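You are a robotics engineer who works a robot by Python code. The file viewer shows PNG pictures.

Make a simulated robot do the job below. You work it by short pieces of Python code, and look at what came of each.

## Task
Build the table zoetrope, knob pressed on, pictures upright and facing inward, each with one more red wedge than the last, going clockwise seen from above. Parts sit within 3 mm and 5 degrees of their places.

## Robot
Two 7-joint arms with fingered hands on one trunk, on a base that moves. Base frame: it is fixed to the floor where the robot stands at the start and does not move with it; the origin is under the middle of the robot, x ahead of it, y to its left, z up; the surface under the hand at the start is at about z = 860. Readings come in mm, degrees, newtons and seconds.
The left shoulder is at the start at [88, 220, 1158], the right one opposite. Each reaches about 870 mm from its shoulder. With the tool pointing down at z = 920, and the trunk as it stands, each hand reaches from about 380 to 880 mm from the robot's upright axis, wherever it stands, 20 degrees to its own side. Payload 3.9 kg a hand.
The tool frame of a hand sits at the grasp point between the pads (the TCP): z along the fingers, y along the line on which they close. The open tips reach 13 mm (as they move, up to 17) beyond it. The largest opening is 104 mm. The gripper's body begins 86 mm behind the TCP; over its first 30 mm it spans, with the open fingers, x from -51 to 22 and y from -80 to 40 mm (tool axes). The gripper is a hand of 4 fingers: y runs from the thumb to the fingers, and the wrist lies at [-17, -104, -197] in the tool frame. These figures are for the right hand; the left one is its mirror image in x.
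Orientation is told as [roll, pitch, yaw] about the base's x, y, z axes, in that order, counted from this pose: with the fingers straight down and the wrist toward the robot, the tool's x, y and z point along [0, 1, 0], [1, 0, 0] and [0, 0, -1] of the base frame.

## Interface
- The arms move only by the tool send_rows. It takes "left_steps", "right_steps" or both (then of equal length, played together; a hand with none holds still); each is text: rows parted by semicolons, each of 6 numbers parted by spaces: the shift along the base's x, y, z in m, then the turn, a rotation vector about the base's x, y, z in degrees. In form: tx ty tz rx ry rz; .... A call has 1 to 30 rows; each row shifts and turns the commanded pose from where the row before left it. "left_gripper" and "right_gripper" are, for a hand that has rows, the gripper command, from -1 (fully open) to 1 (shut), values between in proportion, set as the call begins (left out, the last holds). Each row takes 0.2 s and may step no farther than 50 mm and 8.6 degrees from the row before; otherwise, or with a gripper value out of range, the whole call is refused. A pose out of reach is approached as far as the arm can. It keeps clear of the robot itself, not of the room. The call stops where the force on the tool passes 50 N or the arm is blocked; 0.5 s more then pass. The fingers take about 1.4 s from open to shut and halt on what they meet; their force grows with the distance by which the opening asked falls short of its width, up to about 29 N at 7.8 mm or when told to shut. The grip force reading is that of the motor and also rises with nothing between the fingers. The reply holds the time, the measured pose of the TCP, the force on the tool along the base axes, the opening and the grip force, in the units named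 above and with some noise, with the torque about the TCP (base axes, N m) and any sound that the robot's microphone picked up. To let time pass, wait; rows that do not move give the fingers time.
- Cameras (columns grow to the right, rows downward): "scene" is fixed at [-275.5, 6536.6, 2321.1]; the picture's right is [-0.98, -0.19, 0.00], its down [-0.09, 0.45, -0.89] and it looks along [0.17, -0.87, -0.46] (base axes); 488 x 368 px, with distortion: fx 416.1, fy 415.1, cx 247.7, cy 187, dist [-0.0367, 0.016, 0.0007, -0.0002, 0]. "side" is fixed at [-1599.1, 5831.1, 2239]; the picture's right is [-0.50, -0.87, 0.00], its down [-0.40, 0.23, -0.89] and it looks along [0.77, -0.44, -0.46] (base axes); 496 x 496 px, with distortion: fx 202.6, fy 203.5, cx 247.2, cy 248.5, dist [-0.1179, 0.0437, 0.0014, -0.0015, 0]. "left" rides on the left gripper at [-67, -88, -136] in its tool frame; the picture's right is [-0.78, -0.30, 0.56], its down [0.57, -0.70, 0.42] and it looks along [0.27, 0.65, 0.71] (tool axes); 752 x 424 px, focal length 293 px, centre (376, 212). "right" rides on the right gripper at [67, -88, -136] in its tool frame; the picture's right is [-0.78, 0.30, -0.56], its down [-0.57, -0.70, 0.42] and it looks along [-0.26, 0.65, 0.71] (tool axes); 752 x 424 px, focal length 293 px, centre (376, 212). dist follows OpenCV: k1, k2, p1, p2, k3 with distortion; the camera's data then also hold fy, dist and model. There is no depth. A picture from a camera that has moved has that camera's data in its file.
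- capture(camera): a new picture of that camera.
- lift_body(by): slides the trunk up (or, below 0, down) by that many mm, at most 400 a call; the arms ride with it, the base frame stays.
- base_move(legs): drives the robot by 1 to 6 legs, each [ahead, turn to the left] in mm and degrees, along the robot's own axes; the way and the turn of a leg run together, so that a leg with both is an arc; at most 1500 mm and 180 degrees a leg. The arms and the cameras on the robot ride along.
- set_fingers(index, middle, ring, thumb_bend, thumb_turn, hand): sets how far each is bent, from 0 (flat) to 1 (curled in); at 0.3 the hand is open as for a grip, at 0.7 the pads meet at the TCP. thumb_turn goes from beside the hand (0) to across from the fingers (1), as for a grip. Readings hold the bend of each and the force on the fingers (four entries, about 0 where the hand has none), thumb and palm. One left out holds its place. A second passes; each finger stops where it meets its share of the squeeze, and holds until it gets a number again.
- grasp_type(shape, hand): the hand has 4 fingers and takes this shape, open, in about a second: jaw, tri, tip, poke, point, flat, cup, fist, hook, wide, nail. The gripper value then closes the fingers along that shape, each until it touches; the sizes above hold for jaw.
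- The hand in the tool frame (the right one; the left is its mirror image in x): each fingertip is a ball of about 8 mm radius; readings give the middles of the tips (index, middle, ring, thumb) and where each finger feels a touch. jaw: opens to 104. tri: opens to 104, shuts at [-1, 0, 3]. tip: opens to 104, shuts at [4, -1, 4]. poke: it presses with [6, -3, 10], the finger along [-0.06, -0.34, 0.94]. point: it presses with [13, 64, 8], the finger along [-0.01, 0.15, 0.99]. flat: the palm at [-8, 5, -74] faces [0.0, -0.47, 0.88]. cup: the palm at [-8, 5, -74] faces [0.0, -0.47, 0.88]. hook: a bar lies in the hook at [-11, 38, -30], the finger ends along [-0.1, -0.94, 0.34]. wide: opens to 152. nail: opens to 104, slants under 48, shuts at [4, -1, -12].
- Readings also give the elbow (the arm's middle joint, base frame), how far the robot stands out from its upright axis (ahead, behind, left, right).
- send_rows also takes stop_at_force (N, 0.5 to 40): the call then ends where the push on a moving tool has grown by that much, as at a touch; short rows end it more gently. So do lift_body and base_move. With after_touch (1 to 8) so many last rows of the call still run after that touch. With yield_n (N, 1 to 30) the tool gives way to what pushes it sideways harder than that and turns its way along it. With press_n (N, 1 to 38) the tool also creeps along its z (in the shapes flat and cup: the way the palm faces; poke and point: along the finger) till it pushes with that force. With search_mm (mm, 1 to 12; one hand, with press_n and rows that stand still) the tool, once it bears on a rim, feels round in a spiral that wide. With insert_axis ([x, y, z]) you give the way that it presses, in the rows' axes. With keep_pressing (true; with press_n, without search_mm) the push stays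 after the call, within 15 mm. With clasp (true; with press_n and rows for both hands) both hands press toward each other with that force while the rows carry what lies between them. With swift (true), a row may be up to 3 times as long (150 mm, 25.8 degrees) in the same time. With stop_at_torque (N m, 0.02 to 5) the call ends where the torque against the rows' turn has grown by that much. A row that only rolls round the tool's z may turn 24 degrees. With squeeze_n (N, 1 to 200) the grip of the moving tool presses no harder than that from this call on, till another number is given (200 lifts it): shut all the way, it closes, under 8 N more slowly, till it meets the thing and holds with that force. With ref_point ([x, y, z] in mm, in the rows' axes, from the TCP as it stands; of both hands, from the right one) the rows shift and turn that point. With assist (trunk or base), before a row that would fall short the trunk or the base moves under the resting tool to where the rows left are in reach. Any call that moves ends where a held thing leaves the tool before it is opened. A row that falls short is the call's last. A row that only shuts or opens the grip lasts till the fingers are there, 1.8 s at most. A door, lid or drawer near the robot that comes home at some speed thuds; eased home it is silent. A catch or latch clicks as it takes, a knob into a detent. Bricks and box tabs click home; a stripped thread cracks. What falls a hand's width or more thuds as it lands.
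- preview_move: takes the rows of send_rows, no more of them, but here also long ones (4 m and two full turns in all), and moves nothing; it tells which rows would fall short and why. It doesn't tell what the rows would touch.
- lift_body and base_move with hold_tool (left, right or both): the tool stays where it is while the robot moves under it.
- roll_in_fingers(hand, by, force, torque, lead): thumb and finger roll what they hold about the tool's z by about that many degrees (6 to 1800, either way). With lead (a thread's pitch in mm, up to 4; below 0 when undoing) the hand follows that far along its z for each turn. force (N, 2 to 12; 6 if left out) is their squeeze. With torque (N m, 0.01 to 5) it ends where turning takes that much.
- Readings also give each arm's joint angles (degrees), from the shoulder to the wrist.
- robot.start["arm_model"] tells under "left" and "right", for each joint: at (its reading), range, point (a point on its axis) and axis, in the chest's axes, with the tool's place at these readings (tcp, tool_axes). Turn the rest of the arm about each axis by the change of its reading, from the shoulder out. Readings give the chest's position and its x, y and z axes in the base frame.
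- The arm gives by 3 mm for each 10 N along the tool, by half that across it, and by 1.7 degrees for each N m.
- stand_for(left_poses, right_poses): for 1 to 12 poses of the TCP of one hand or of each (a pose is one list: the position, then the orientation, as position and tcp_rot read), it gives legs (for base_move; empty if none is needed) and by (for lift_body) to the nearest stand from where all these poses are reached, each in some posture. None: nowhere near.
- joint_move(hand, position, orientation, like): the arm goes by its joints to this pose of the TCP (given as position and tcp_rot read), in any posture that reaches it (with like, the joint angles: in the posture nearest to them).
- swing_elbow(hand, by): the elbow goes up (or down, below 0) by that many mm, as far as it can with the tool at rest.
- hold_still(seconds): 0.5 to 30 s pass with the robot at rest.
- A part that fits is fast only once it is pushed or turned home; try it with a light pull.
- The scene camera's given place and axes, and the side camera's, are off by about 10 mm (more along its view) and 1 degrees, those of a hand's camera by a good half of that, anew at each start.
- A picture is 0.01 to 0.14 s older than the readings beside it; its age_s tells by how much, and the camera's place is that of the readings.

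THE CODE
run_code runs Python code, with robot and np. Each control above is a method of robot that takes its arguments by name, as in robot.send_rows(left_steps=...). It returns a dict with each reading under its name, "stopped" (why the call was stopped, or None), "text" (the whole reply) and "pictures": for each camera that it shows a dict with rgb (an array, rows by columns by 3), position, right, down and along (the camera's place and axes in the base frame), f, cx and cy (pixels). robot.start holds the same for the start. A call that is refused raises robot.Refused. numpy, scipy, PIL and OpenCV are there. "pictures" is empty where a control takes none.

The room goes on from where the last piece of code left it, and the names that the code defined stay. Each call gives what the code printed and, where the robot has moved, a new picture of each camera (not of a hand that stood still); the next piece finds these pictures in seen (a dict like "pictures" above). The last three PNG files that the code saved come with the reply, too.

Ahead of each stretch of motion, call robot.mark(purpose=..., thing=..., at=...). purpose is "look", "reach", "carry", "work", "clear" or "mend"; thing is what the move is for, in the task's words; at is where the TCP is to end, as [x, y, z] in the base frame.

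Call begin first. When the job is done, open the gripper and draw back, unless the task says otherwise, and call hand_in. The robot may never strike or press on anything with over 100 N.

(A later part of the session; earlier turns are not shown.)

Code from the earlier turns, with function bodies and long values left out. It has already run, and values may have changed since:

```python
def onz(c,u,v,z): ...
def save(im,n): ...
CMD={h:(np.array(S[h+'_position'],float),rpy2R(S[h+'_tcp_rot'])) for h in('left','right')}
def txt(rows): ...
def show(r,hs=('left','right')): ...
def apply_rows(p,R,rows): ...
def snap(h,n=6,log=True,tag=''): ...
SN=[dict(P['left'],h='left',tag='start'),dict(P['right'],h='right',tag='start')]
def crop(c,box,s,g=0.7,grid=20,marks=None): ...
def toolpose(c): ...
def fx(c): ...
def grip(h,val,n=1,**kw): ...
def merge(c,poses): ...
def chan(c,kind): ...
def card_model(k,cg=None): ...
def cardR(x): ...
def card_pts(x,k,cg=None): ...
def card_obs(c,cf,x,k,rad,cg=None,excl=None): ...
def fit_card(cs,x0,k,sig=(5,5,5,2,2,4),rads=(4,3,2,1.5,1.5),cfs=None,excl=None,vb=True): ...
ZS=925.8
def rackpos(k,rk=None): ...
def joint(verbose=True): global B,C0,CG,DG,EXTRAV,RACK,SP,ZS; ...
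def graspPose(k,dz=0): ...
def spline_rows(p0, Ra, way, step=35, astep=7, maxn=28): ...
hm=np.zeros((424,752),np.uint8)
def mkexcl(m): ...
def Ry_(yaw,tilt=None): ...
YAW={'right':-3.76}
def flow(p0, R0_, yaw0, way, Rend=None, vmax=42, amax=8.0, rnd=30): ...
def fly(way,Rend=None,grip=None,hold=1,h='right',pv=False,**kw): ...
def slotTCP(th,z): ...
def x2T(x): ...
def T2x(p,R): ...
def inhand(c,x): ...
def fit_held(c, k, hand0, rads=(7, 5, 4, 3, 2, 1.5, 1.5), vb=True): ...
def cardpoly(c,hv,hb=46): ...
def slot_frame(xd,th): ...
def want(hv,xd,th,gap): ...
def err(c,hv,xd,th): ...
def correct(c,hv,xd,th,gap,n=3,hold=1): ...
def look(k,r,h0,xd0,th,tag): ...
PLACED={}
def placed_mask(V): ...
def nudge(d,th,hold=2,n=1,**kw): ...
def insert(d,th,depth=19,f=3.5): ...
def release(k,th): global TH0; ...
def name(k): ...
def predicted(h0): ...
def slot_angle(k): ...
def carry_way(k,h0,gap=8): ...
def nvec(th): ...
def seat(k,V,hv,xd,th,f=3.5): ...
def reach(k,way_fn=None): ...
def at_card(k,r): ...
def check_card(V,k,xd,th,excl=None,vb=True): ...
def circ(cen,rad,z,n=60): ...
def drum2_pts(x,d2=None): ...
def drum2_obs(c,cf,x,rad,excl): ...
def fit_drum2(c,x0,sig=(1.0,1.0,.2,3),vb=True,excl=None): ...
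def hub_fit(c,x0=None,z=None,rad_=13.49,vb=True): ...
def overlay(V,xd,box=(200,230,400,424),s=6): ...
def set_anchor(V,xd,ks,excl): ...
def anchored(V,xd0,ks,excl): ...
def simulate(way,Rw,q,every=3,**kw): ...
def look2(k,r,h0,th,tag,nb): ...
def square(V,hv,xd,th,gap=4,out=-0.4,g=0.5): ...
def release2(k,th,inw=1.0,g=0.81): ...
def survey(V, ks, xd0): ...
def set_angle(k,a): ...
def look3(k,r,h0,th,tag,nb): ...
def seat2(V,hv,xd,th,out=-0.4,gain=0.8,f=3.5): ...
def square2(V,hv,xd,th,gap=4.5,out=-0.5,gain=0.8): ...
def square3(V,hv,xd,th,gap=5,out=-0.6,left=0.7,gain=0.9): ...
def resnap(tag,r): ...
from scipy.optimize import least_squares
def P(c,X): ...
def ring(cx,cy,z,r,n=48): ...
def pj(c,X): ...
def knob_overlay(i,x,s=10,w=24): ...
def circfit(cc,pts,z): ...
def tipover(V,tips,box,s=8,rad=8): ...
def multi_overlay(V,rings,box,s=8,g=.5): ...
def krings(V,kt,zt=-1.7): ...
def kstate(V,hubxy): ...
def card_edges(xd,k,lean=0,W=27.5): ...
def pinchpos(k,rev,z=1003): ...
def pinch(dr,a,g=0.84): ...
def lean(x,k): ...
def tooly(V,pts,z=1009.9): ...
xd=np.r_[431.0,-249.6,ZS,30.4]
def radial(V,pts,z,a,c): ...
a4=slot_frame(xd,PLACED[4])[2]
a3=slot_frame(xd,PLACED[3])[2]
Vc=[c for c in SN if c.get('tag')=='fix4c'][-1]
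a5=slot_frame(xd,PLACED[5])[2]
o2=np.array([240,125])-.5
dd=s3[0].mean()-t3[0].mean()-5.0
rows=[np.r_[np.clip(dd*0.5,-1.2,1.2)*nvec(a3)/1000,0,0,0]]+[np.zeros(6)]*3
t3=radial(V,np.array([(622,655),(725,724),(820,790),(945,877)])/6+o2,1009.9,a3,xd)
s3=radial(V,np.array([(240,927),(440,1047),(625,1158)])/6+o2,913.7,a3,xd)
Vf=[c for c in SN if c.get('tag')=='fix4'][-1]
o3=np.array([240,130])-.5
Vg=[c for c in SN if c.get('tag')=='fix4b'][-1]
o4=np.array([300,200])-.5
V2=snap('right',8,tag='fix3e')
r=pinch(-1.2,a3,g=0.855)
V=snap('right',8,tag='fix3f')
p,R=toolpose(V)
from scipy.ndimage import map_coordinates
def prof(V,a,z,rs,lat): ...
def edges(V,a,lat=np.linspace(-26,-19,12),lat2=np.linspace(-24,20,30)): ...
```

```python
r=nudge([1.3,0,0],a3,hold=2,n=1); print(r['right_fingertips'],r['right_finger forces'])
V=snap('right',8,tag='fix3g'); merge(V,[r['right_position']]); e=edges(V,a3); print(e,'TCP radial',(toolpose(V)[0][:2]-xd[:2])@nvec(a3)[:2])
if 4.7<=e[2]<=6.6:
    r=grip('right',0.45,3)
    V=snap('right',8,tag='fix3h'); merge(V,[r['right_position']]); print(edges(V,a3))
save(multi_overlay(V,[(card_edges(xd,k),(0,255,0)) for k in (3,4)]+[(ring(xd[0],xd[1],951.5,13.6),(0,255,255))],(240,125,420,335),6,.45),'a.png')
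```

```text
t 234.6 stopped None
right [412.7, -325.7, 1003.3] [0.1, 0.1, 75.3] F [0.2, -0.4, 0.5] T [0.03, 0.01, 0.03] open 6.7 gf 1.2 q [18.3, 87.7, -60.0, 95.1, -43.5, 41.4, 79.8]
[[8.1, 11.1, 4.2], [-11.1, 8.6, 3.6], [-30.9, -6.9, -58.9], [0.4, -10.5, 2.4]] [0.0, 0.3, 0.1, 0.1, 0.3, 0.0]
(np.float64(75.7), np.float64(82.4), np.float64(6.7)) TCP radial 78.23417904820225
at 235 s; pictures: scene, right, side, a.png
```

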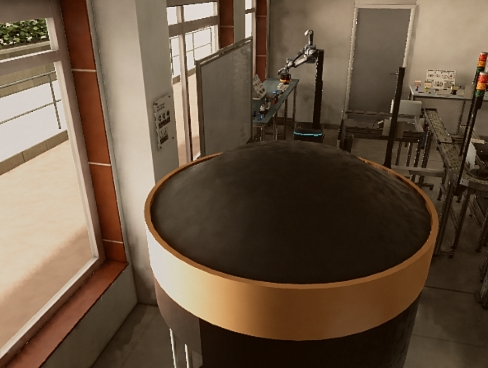

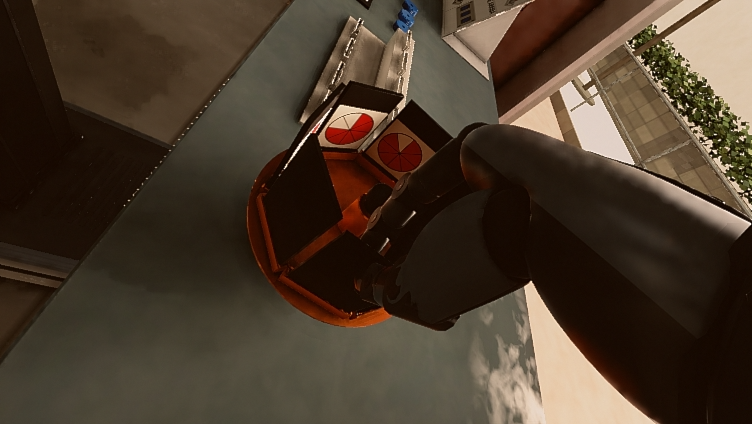

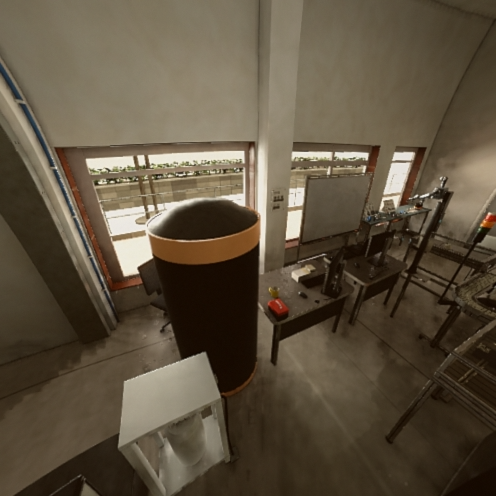

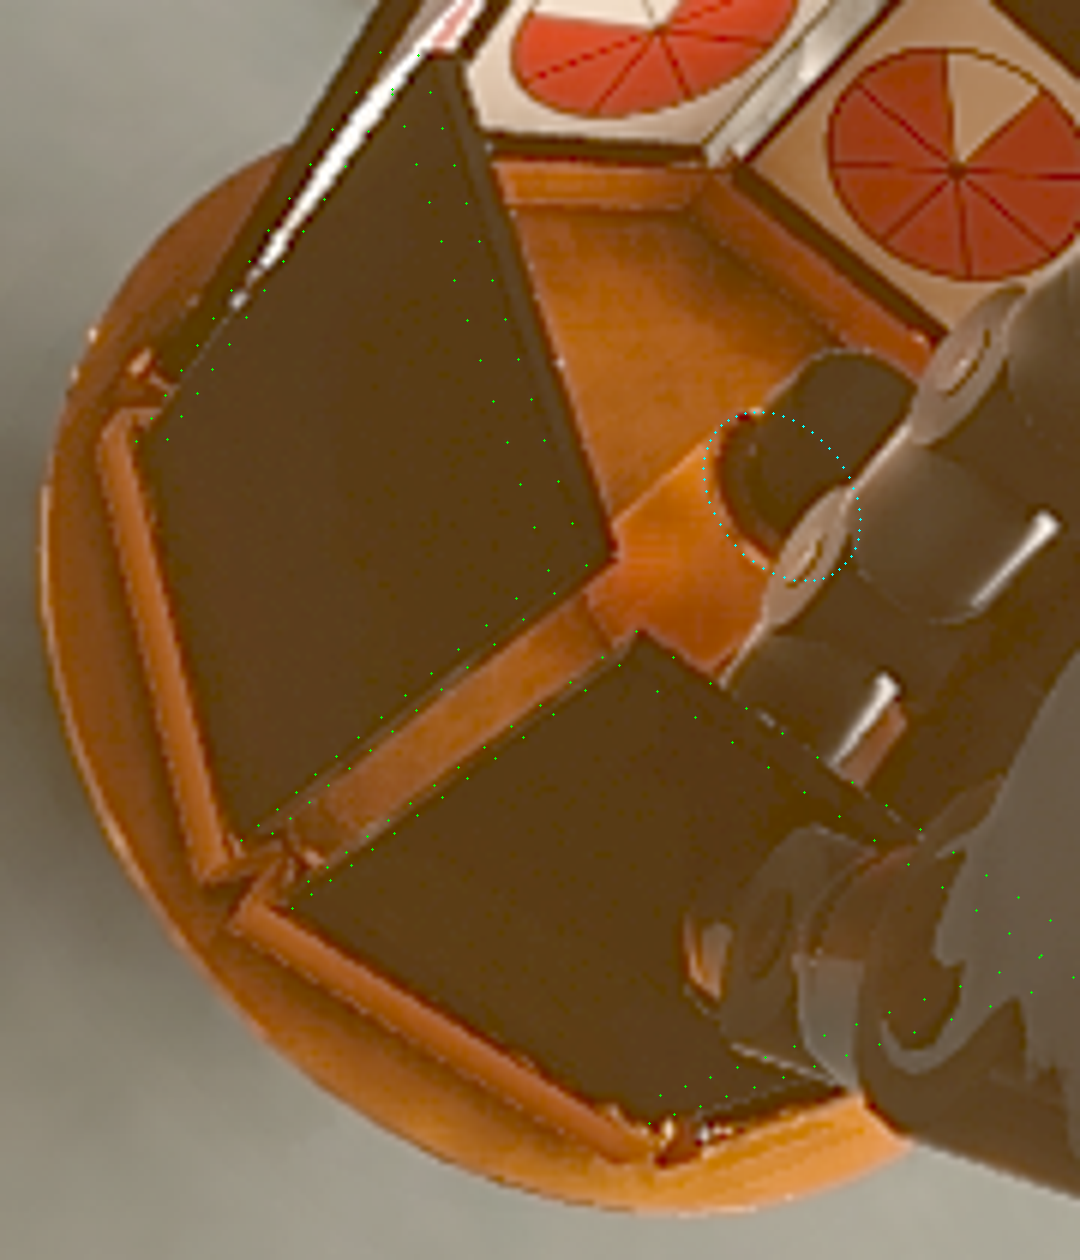

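```python
rows=[np.r_[0.5*nvec(a3)/1000,0,0,0]]+[np.zeros(6)]*3
r=robot.send_rows(right_steps=txt(rows),right_gripper=0.45); CMD['right']=apply_rows(*CMD['right'],rows); show(r,('right',)); print(r['right_fingertips'],r['right_finger forces'])
V=snap('right',8,tag='fix3h'); merge(V,[r['right_position']]); print(edges(V,a3))
print('card 4',edges(V,a4,lat=np.linspace(-12,20,20)),'card 5 upright ref',edges(Vc,a5,lat=np.linspace(-12,20,20)))
V['cexcl']=mkexcl(hm); survey(V,(6,7),xd)
save(multi_overlay(V,[(card_edges(xd,k),(0,255,0)) for k in (3,4)]+[(ring(xd[0],xd[1],951.5,13.6),(0,255,255))],(240,125,420,335),6,.45),'a.png')
```

```text
t 236.1 stopped None
right [411.9, -326.3, 1001.9] [0.1, 0.1, 75.3] F [-0.5, 0.7, 0.3] T [-0.01, -0.03, 0.0] open 27.7 gf 0.0 q [18.3, 87.6, -60.0, 94.9, -43.4, 41.6, 79.6]
[[9.1, 21.9, 3.6], [-10.7, 23.1, 4.0], [-30.1, -7.2, -53.8], [0.0, -22.7, 3.1]] [0.1, 0.1, 0.1, 0.1, 0.1, 0.0]
(np.float64(76.7), np.float64(82.7), np.float64(6.0))
card 4 (np.float64(73.4), np.float64(82.9), np.float64(9.5)) card 5 upright ref (np.float64(77.7), np.float64(83.0), np.float64(5.3))
card 6 foot [  0.5  -1.3 -11.5] middle [ 0.7 -1.1  0.5] turn [-0.2  0.2 -1.4] inl 68 / 75 0.19
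card 7 foot [  0.7  -1.3 -11.7] middle [ 0.7 -1.   0.3] turn [-0.3 -0.  -1.3] inl 51 / 65 0.23
survey [ 430.85 -248.18   29.26] [ 0.1  1.4 -0.4  0.6 -0.4 -0.3 -0.2  1.8]
at 236 s; pictures: scene, right, side, a.png
```

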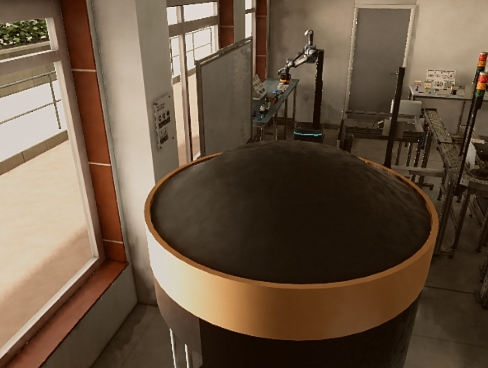

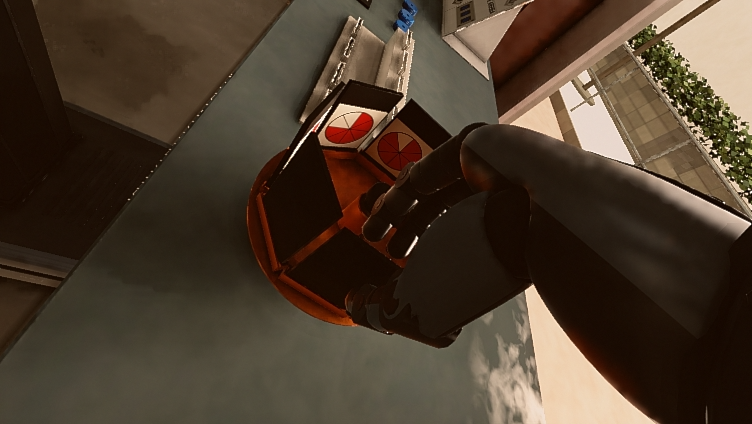

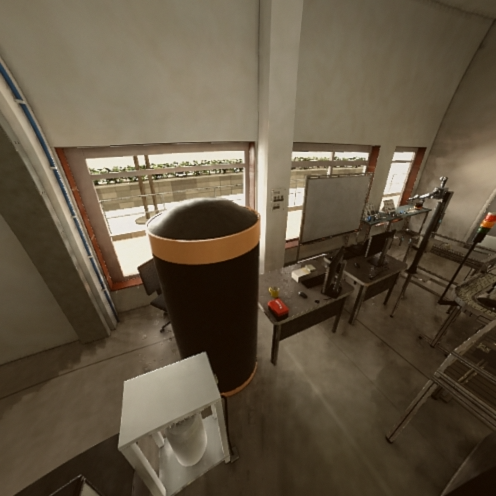

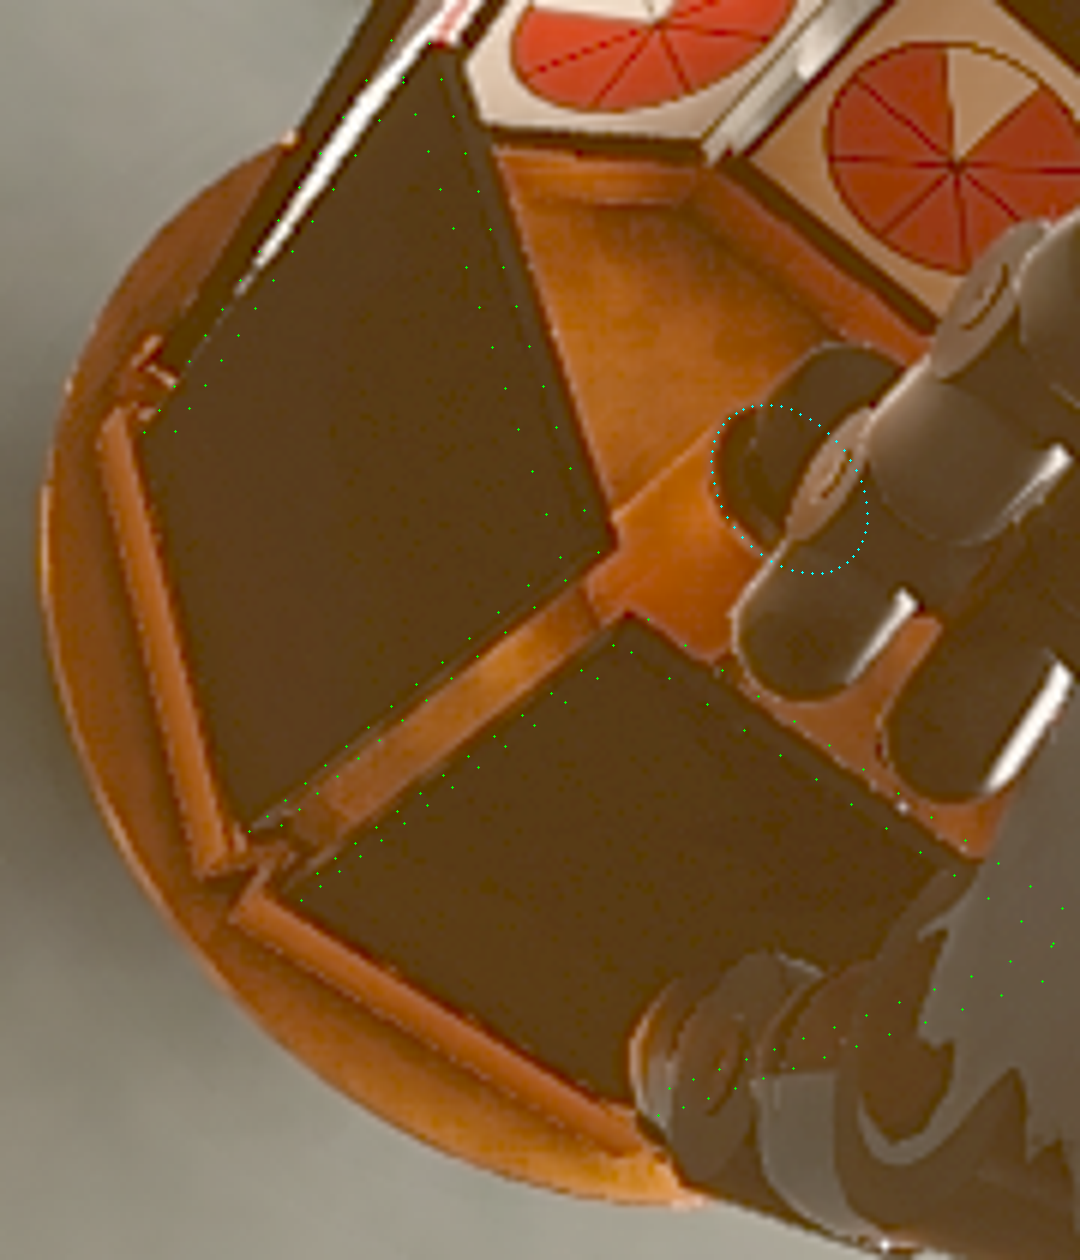

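```python
xd=np.r_[431.0,-249.6,ZS,29.4]; a4=slot_frame(xd,PLACED[4])[2]; a3=slot_frame(xd,PLACED[3])[2]; a5=slot_frame(xd,PLACED[5])[2]; yw=a4-180
T4=np.r_[xd[:2],1003]+78.8*nvec(a4)+1.0*nvec(yw+90); print(T4,yw)
robot.mark(purpose='mend',thing=name(4),at=[float(v) for v in T4.round()])
p0=CMD['right'][0]; c=T4+np.array([-2.0,1.5,2.5])
r=fly([(p0+[0,0,52],YAW['right']),(c+[0,0,50],yw),(c,yw)],hold=2,vmax=28,rnd=14)
V=snap('right',8,tag='fix4d'); merge(V,[r['right_position']]); p,R=toolpose(V); print(edges(V,a4),'TCP radial',(p[:2]-xd[:2])@nvec(a4)[:2],'lateral',(p[:2]-xd[:2])@nvec(yw+90)[:2])
print('card 5',edges(V,a5,lat=np.linspace(-12,20,20)))
V['cexcl']=mkexcl(hm); survey(V,(7,8),xd)
save(multi_overlay(V,[(card_edges(xd,k),(0,255,0)) for k in (4,5)]+[(ring(xd[0],xd[1],951.5,13.6),(0,255,255))],(240,125,420,335),6,.45),'a.png')
```

```text
[ 361.85744793 -287.41200197 1003.        ] 29.400000000000006
t 239.1 stopped None
right [361.6, -286.7, 1002.2] [0.2, 0.0, 29.6] F [0.7, -0.4, 0.1] T [0.03, 0.01, -0.01] open 27.9 gf 0.0 q [22.4, 100.5, -82.4, 123.5, -37.1, -10.3, 108.4]
cmd [ 359.9 -285.9 1005.5] [ 0.   0.  29.4] [0.0, 0.0, 0.1, 0.0, 0.0, 0.0]
(np.float64(72.6), np.float64(82.6), np.float64(10.0)) TCP radial 78.95984241168826 lateral 1.540328781632358
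card 5 (np.float64(77.3), np.float64(82.9), np.float64(5.6))
card 7 foot [  0.9  -0.4 -11.6] middle [ 0.9 -0.   0.4] turn [-0.5  0.  -0.2] inl 62 / 78 0.23
card 8 foot [ -0.1   0.6 -10.2] middle [-0.3  1.   1.8] turn [-0.6 -0.3 -0.6] inl 61 / 70 0.19
survey [ 431.02 -248.04   28.87] [ 0.7 -0.1  0.5 -0.3 -0.1 -0.   0.   2. ]
at 239 s; pictures: scene, right, side, a.png
```

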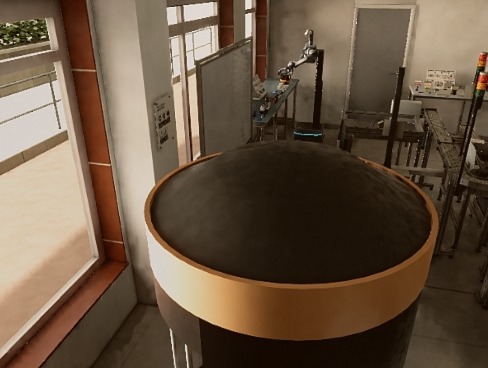

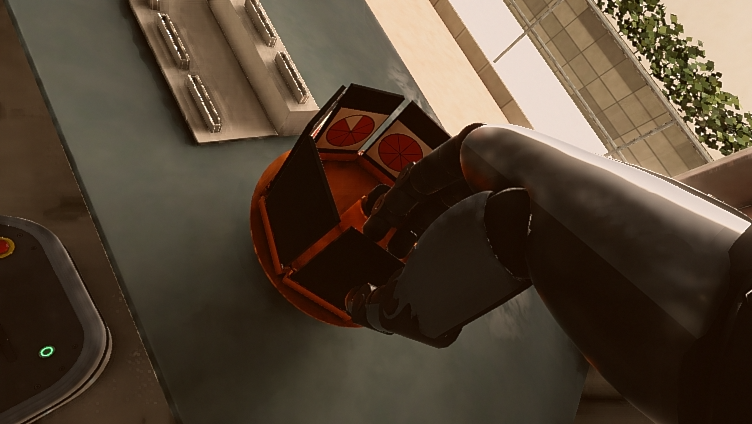

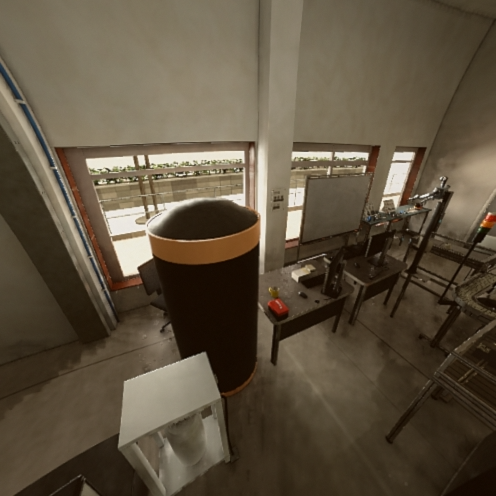

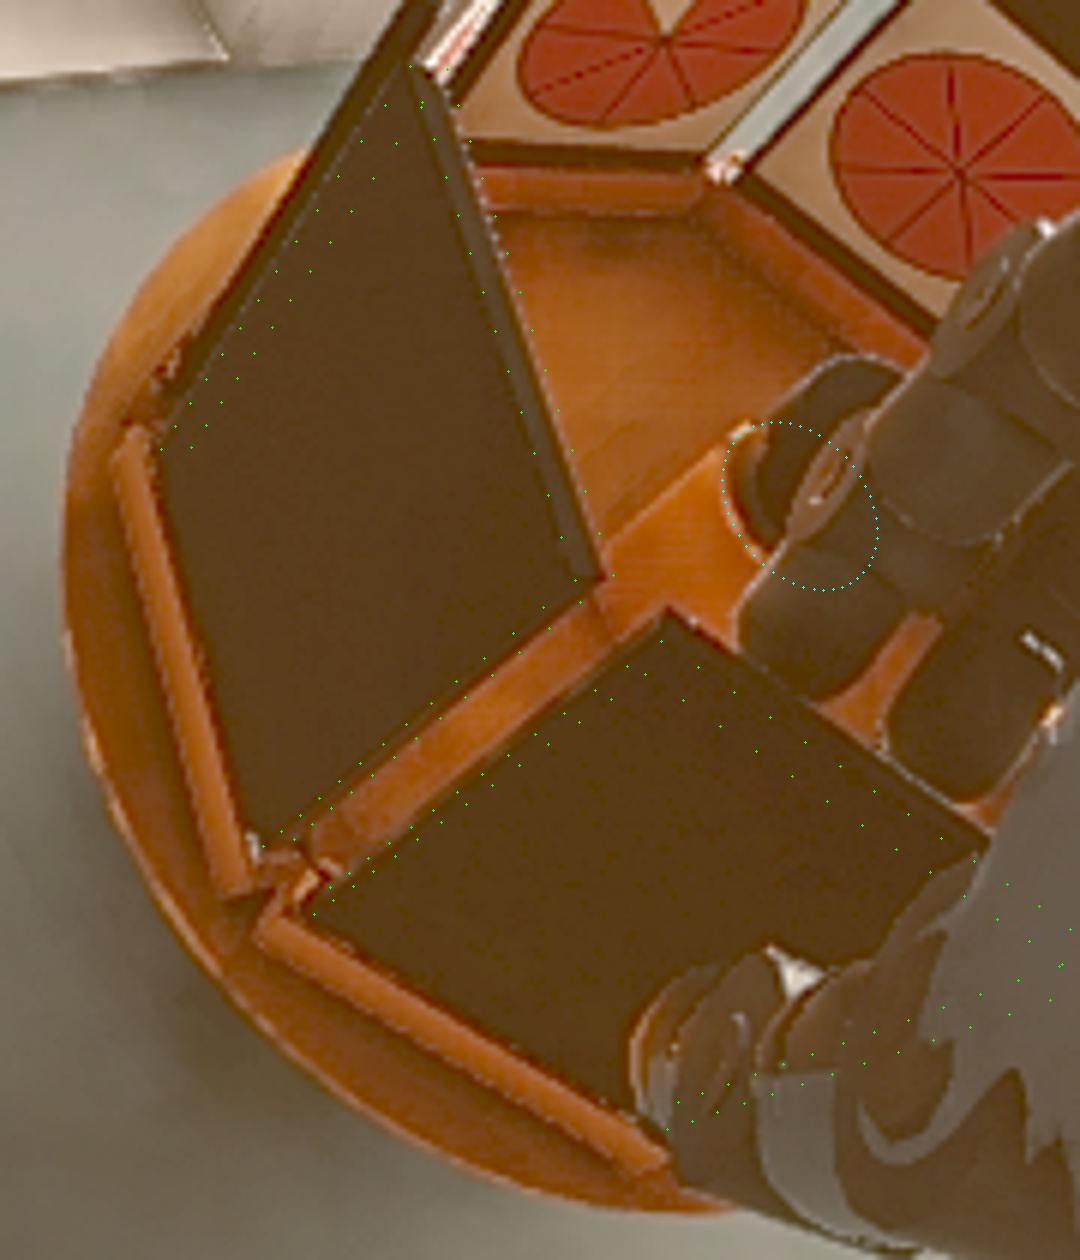

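```python
r=grip('right',0.845,6)
V=snap('right',8,tag='fix4e'); merge(V,[r['right_position']]); e=edges(V,a4); print(e,'TCP radial',(toolpose(V)[0][:2]-xd[:2])@nvec(a4)[:2])
if 4.7<=e[2]<=6.6:
    r=grip('right',0.45,4)
    V=snap('right',8,tag='fix4f'); merge(V,[r['right_position']]); print(edges(V,a4))
save(multi_overlay(V,[(card_edges(xd,k),(0,255,0)) for k in (4,5)]+[(ring(xd[0],xd[1],951.5,13.6),(0,255,255))],(240,125,420,335),6,.45),'a.png')
```

```text
t 241.1 stopped None
right [361.5, -286.8, 1002.0] [0.2, -0.1, 29.6] F [0.0, 0.9, 0.3] T [-0.05, 0.02, -0.03] open 8.1 gf 0.0 q [22.3, 100.5, -82.3, 123.4, -37.1, -10.3, 108.5]
[[7.2, 11.8, 3.9], [-10.5, 12.3, 4.5], [-30.1, -7.2, -53.8], [0.0, -12.7, 3.0]] [0.1, 0.0, 0.0, 0.0, 0.0, 0.0]
(np.float64(76.5), np.float64(82.6), np.float64(6.1)) TCP radial 79.13531541063398
t 242.5 stopped None
right [361.5, -286.9, 1002.1] [0.2, -0.1, 29.6] F [-0.4, -0.3, -0.1] T [0.02, -0.01, -0.04] open 27.8 gf 0.0 q [22.3, 100.5, -82.3, 123.4, -37.1, -10.3, 108.5]
[[9.3, 21.4, 3.6], [-10.9, 22.3, 3.5], [-30.1, -7.2, -53.8], [0.0, -23.5, 2.8]] [0.1, 0.1, 0.1, 0.0, 0.0, 0.1]
(np.float64(76.5), np.float64(82.5), np.float64(6.0))
at 243 s; pictures: scene, side, a.png
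```

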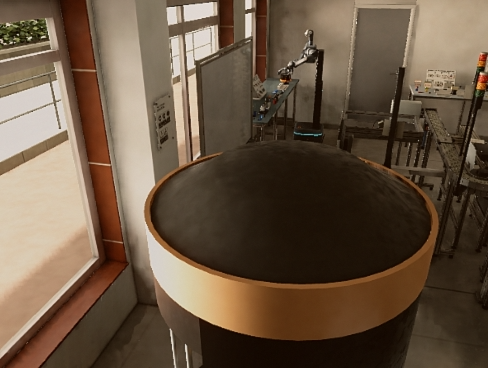

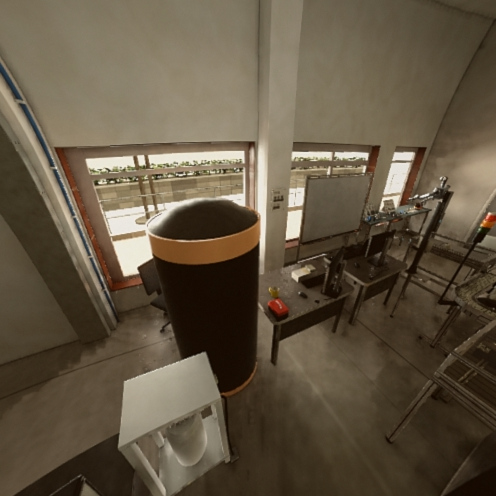

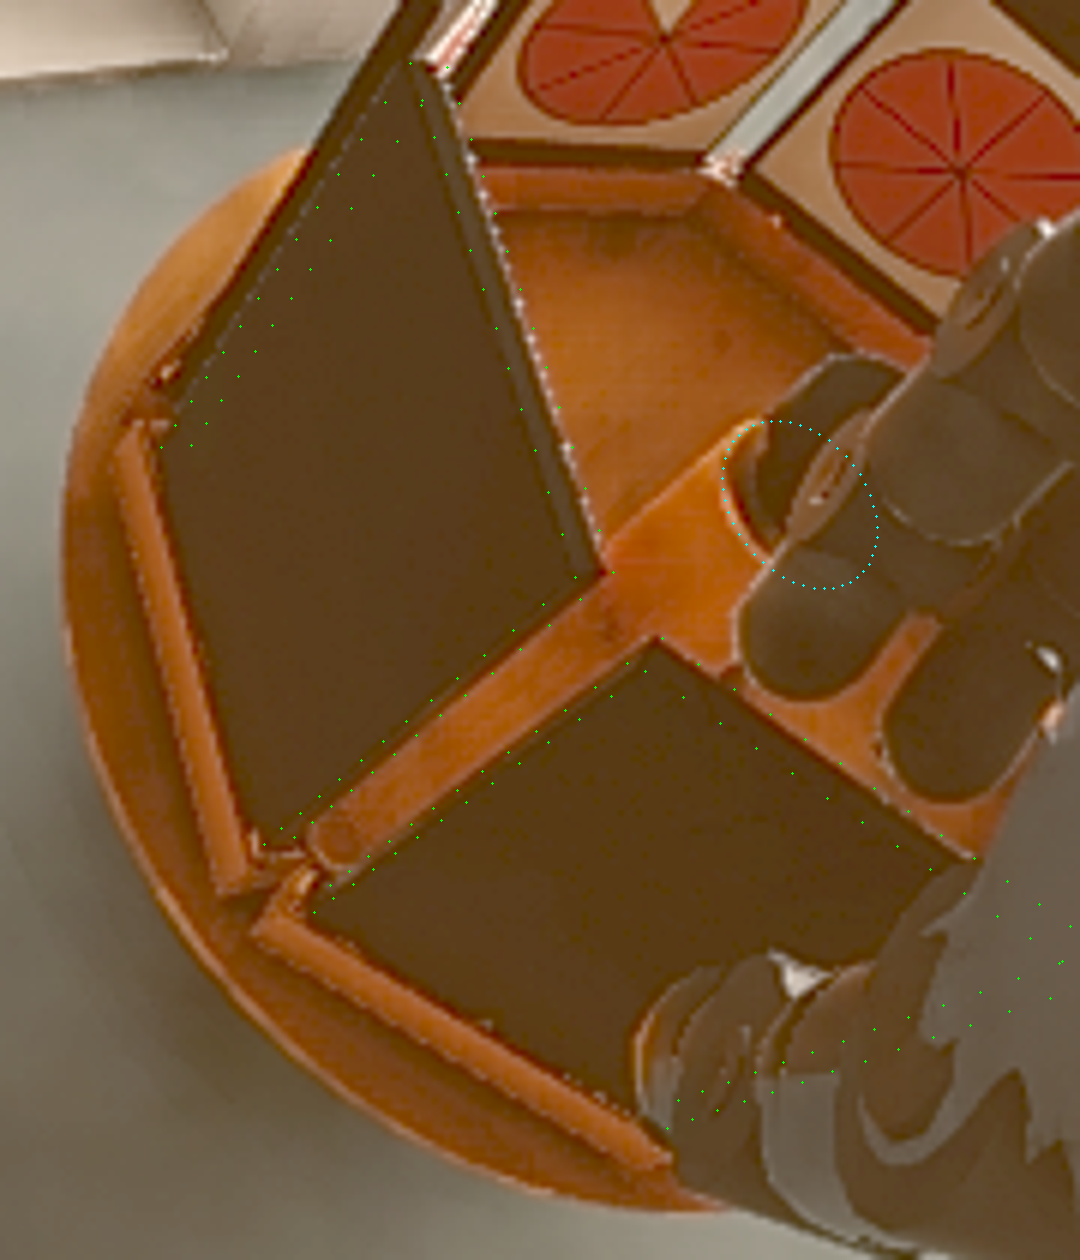

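```python
robot.mark(purpose='clear',thing='zoetrope',at=[400.0,-370.0,1130.0])
p0=CMD['right'][0]; way=[(p0+[0,0,70],YAW['right']),((400,-370,1130),20.)]
fly(way,pv=True)
r=fly(way,grip=-1,hold=3,vmax=30,rnd=18)
V=snap('right',10,tag='final'); merge(V,[r['right_position']])
save(crop(V,(100,80,380,330),5,.5,20),'a.png')
save(multi_overlay(V,[(card_edges(xd,k,W=28.5),(0,255,0)) for k in range(1,9)]+[(ring(xd[0],xd[1],951.5,13.6),(0,255,255)),(ring(xd[0],xd[1],973,12.5),(0,255,255))],(100,80,380,330),5,.5),'b.png')
```

```text
8 rows: every row is in reach
t 245.0 stopped None
right [402.7, -373.5, 1128.0] [0.1, 0.1, 20.2] F [1.2, 0.0, -0.6] T [0.03, -0.01, 0.06] open 103.6 gf 0.0 q [30.2, 123.4, -78.0, 127.8, -17.4, 4.3, 106.3]
cmd [ 400. -370. 1130.] [ 0.  0. 20.] [0.1, 0.0, 0.0, 0.0, 0.0, 0.0]
at 245 s; pictures: scene, right, side, a.png, b.png
```

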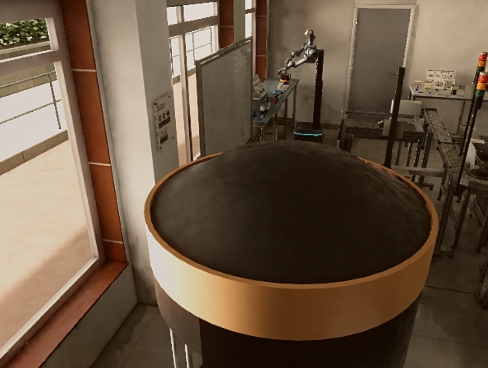

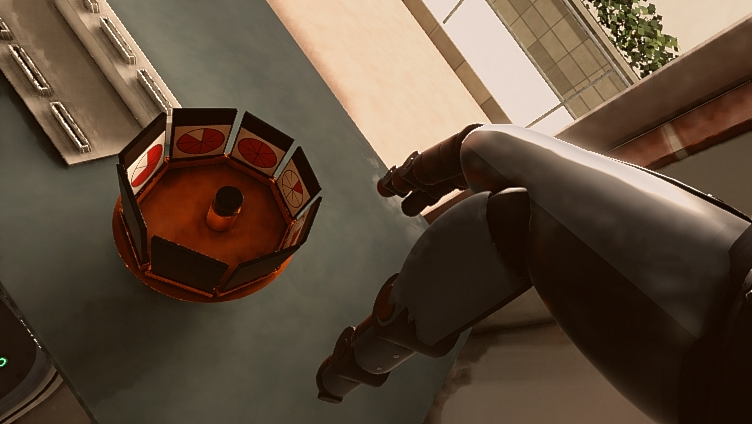

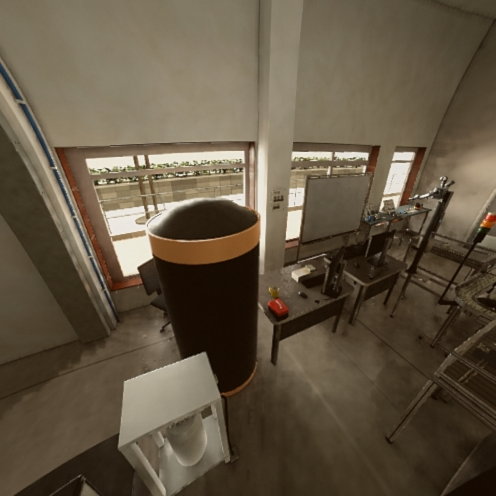

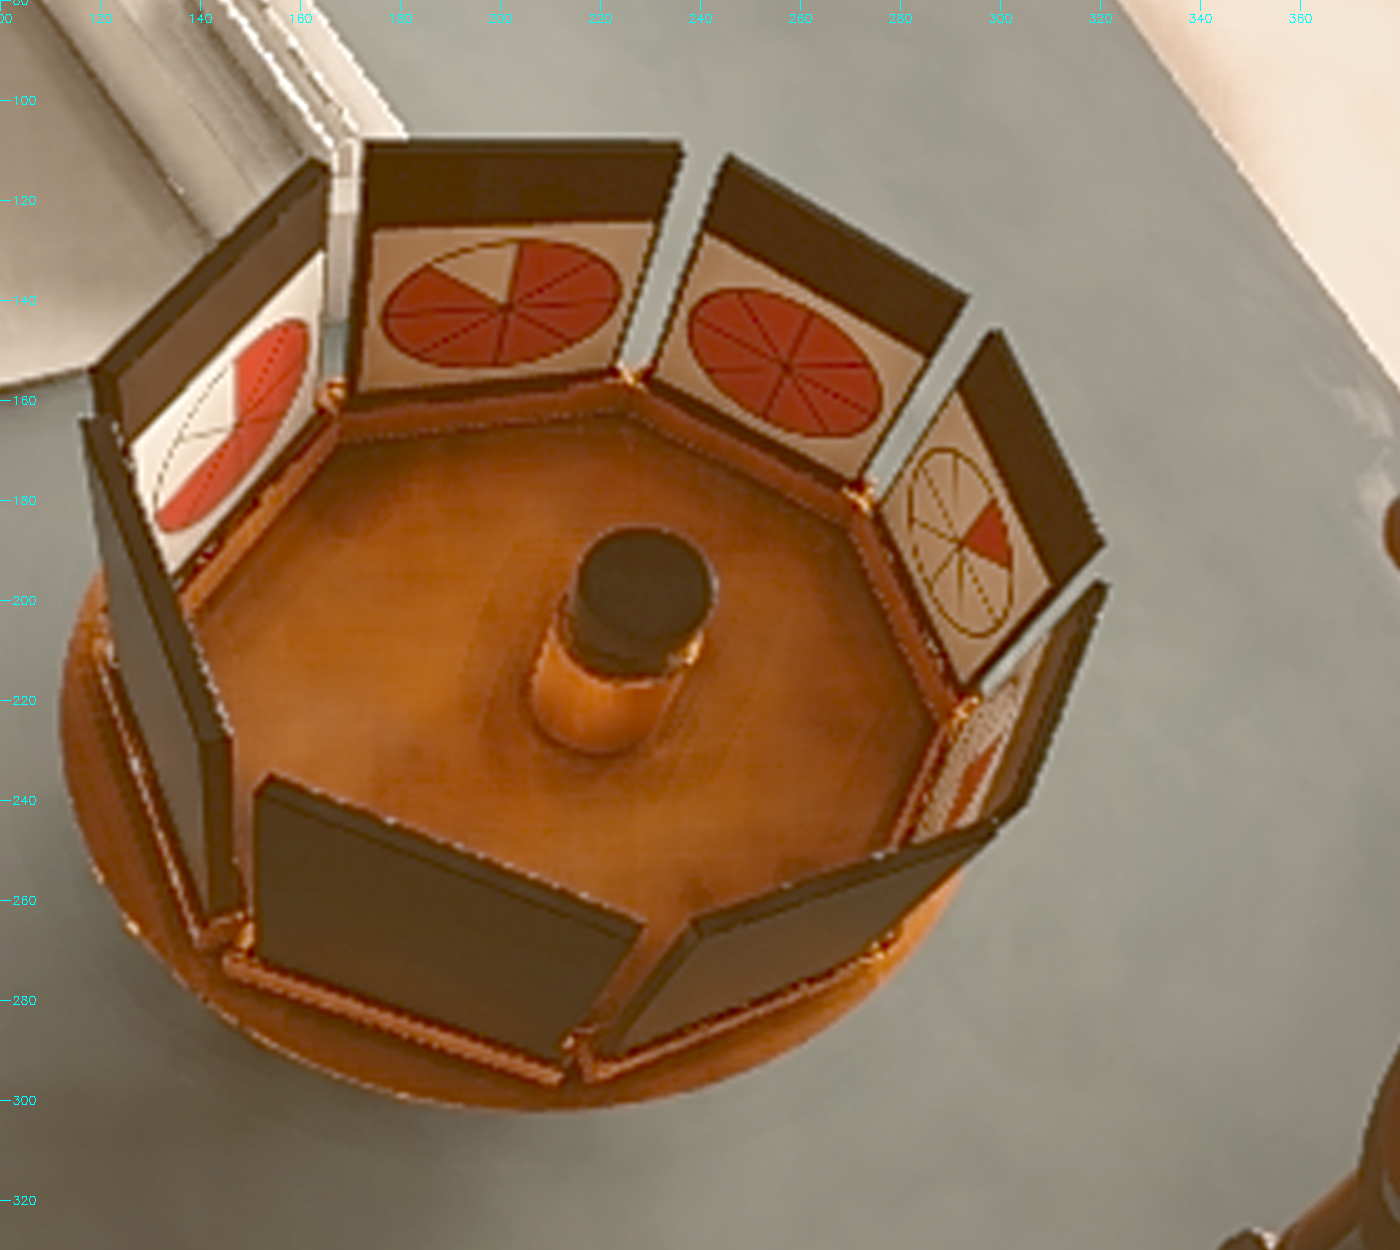

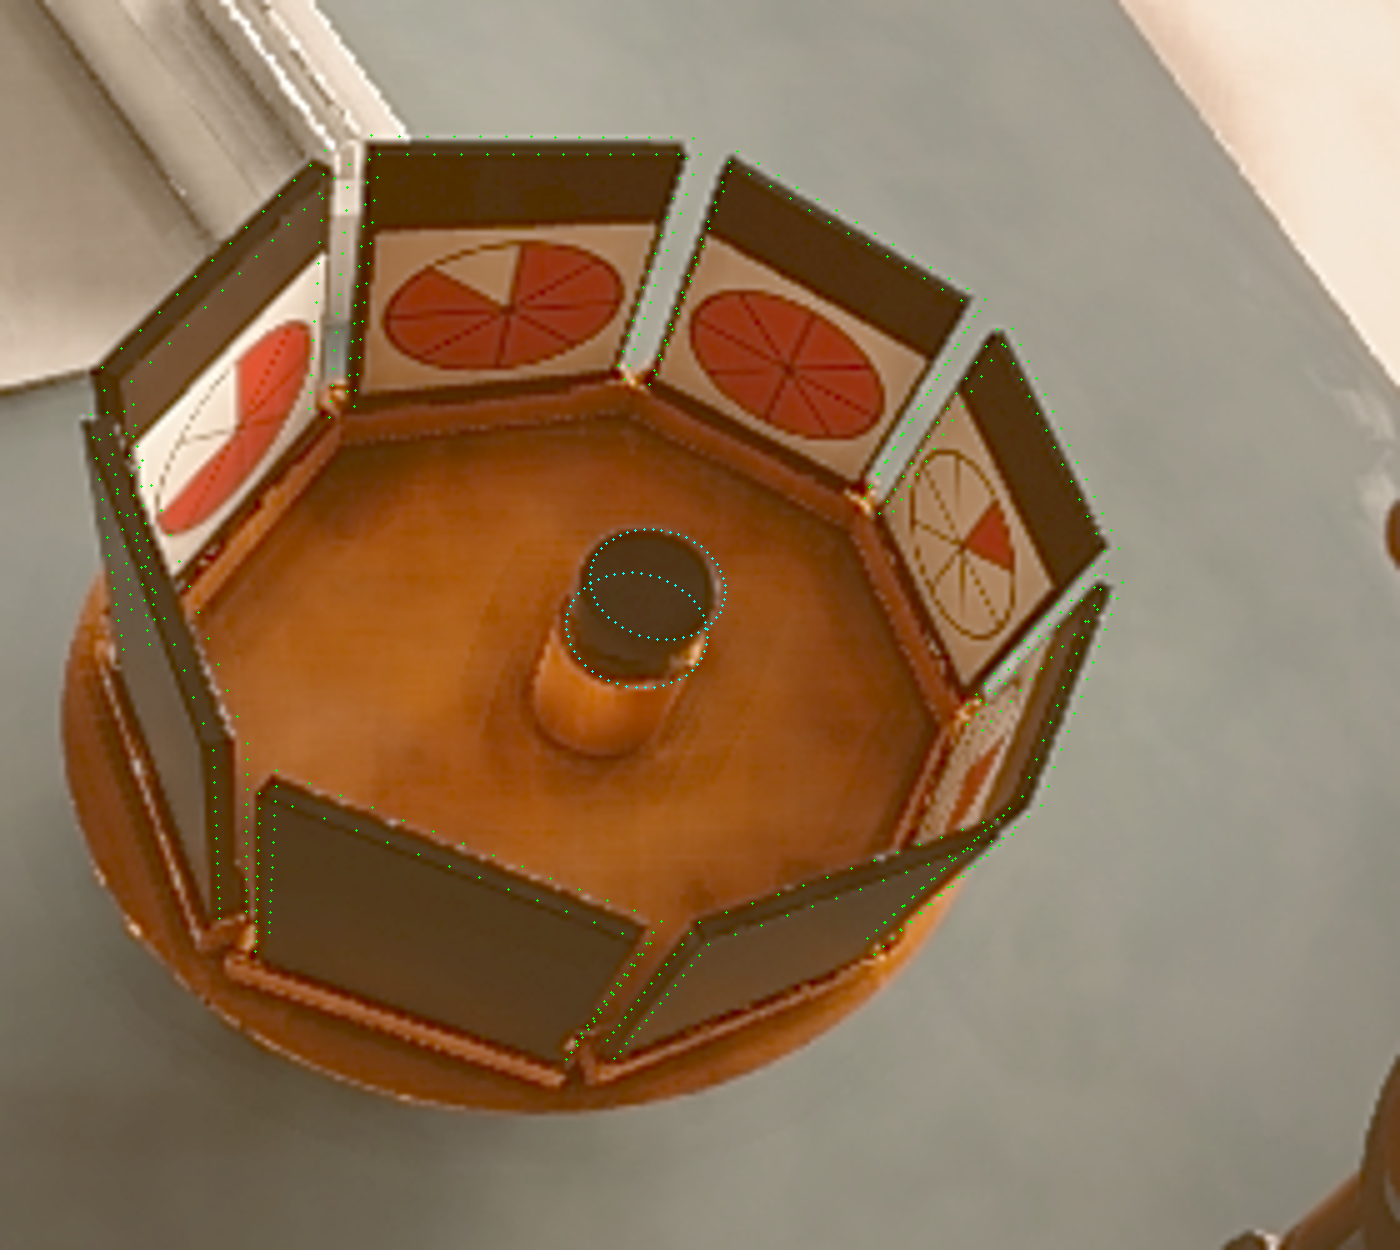

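```python
cc=fx(V); o5=np.array([100,80])-.5
outer={6:[(92,372),(315,158)],7:[(368,141),(685,143)],8:[(730,156),(972,296)],1:[(1000,330),(1108,543)],2:[(1112,588),(1030,806)],3:[(998,836),(702,943)],4:[(636,944),(261,792)],5:[(207,745),(82,425)]}
X={k:np.array([onz(cc,u,v,1009.9) for u,v in np.array(p)/5+o5])[:,:2] for k,p in outer.items()}
def f(y): return np.concatenate([(X[k]-y[:2])@nvec(y[2]+45*(8-k))[:2]-y[3] for k in range(1,9)])
s=least_squares(f,[431,-249.6,29.4,80]); print(s.x.round(2)); print({k:s.fun[2*k-2:2*k].mean().round(1) for k in range(1,9)})
V['cexcl']=mkexcl(np.zeros_like(hm)); survey(V,(6,7,8,1),np.r_[s.x[:2],ZS,s.x[2]])
save(V['rgb'].astype(np.uint8),'a.png')
```

```text
[ 429.24 -249.31   29.6    79.24]
{1: np.float64(-0.3), 2: np.float64(0.0), 3: np.float64(0.1), 4: np.float64(-0.2), 5: np.float64(0.0), 6: np.float64(0.1), 7: np.float64(-0.3), 8: np.float64(0.4)}
card 6 foot [  0.1  -1.5 -11.9] middle [ 0.4 -1.4  0.1] turn [-0.1  0.4 -0.2] inl 58 / 66 0.17
card 7 foot [  0.9  -1.  -11.8] middle [ 0.8 -0.8  0.2] turn [-0.2 -0.  -0.4] inl 67 / 77 0.19
card 8 foot [  1.6  -0.1 -11.9] middle [1.7 0.2 0.1] turn [-0.3  0.1 -0. ] inl 81 / 84 0.16
card 1 foot [  1.3   1.2 -12. ] middle [ 1.1  1.1 -0. ] turn [ 0.  -0.2  0.1] inl 73 / 76 0.12
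survey [ 431.03 -248.08   29.57] [ 2.2  1.2 -0.3 -0.   0.8 -0.5  0.8 -0.3 -0.   2.3 -0.8  0.2  2.2  1.5]
at 245 s; pictures: a.png
```

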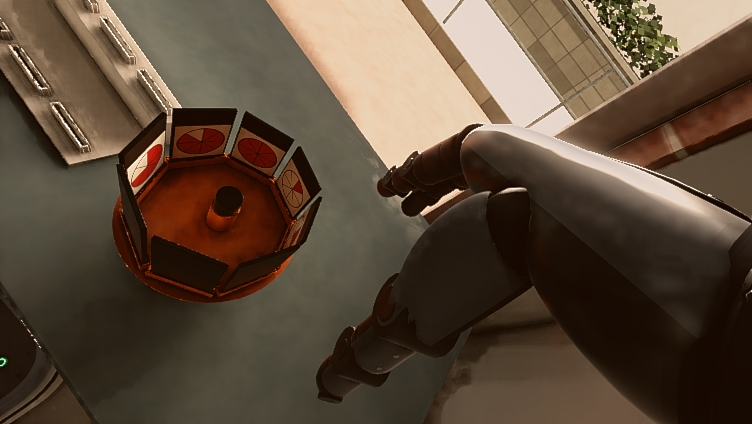

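Request:
hand_in()

```text
Handed in.
```

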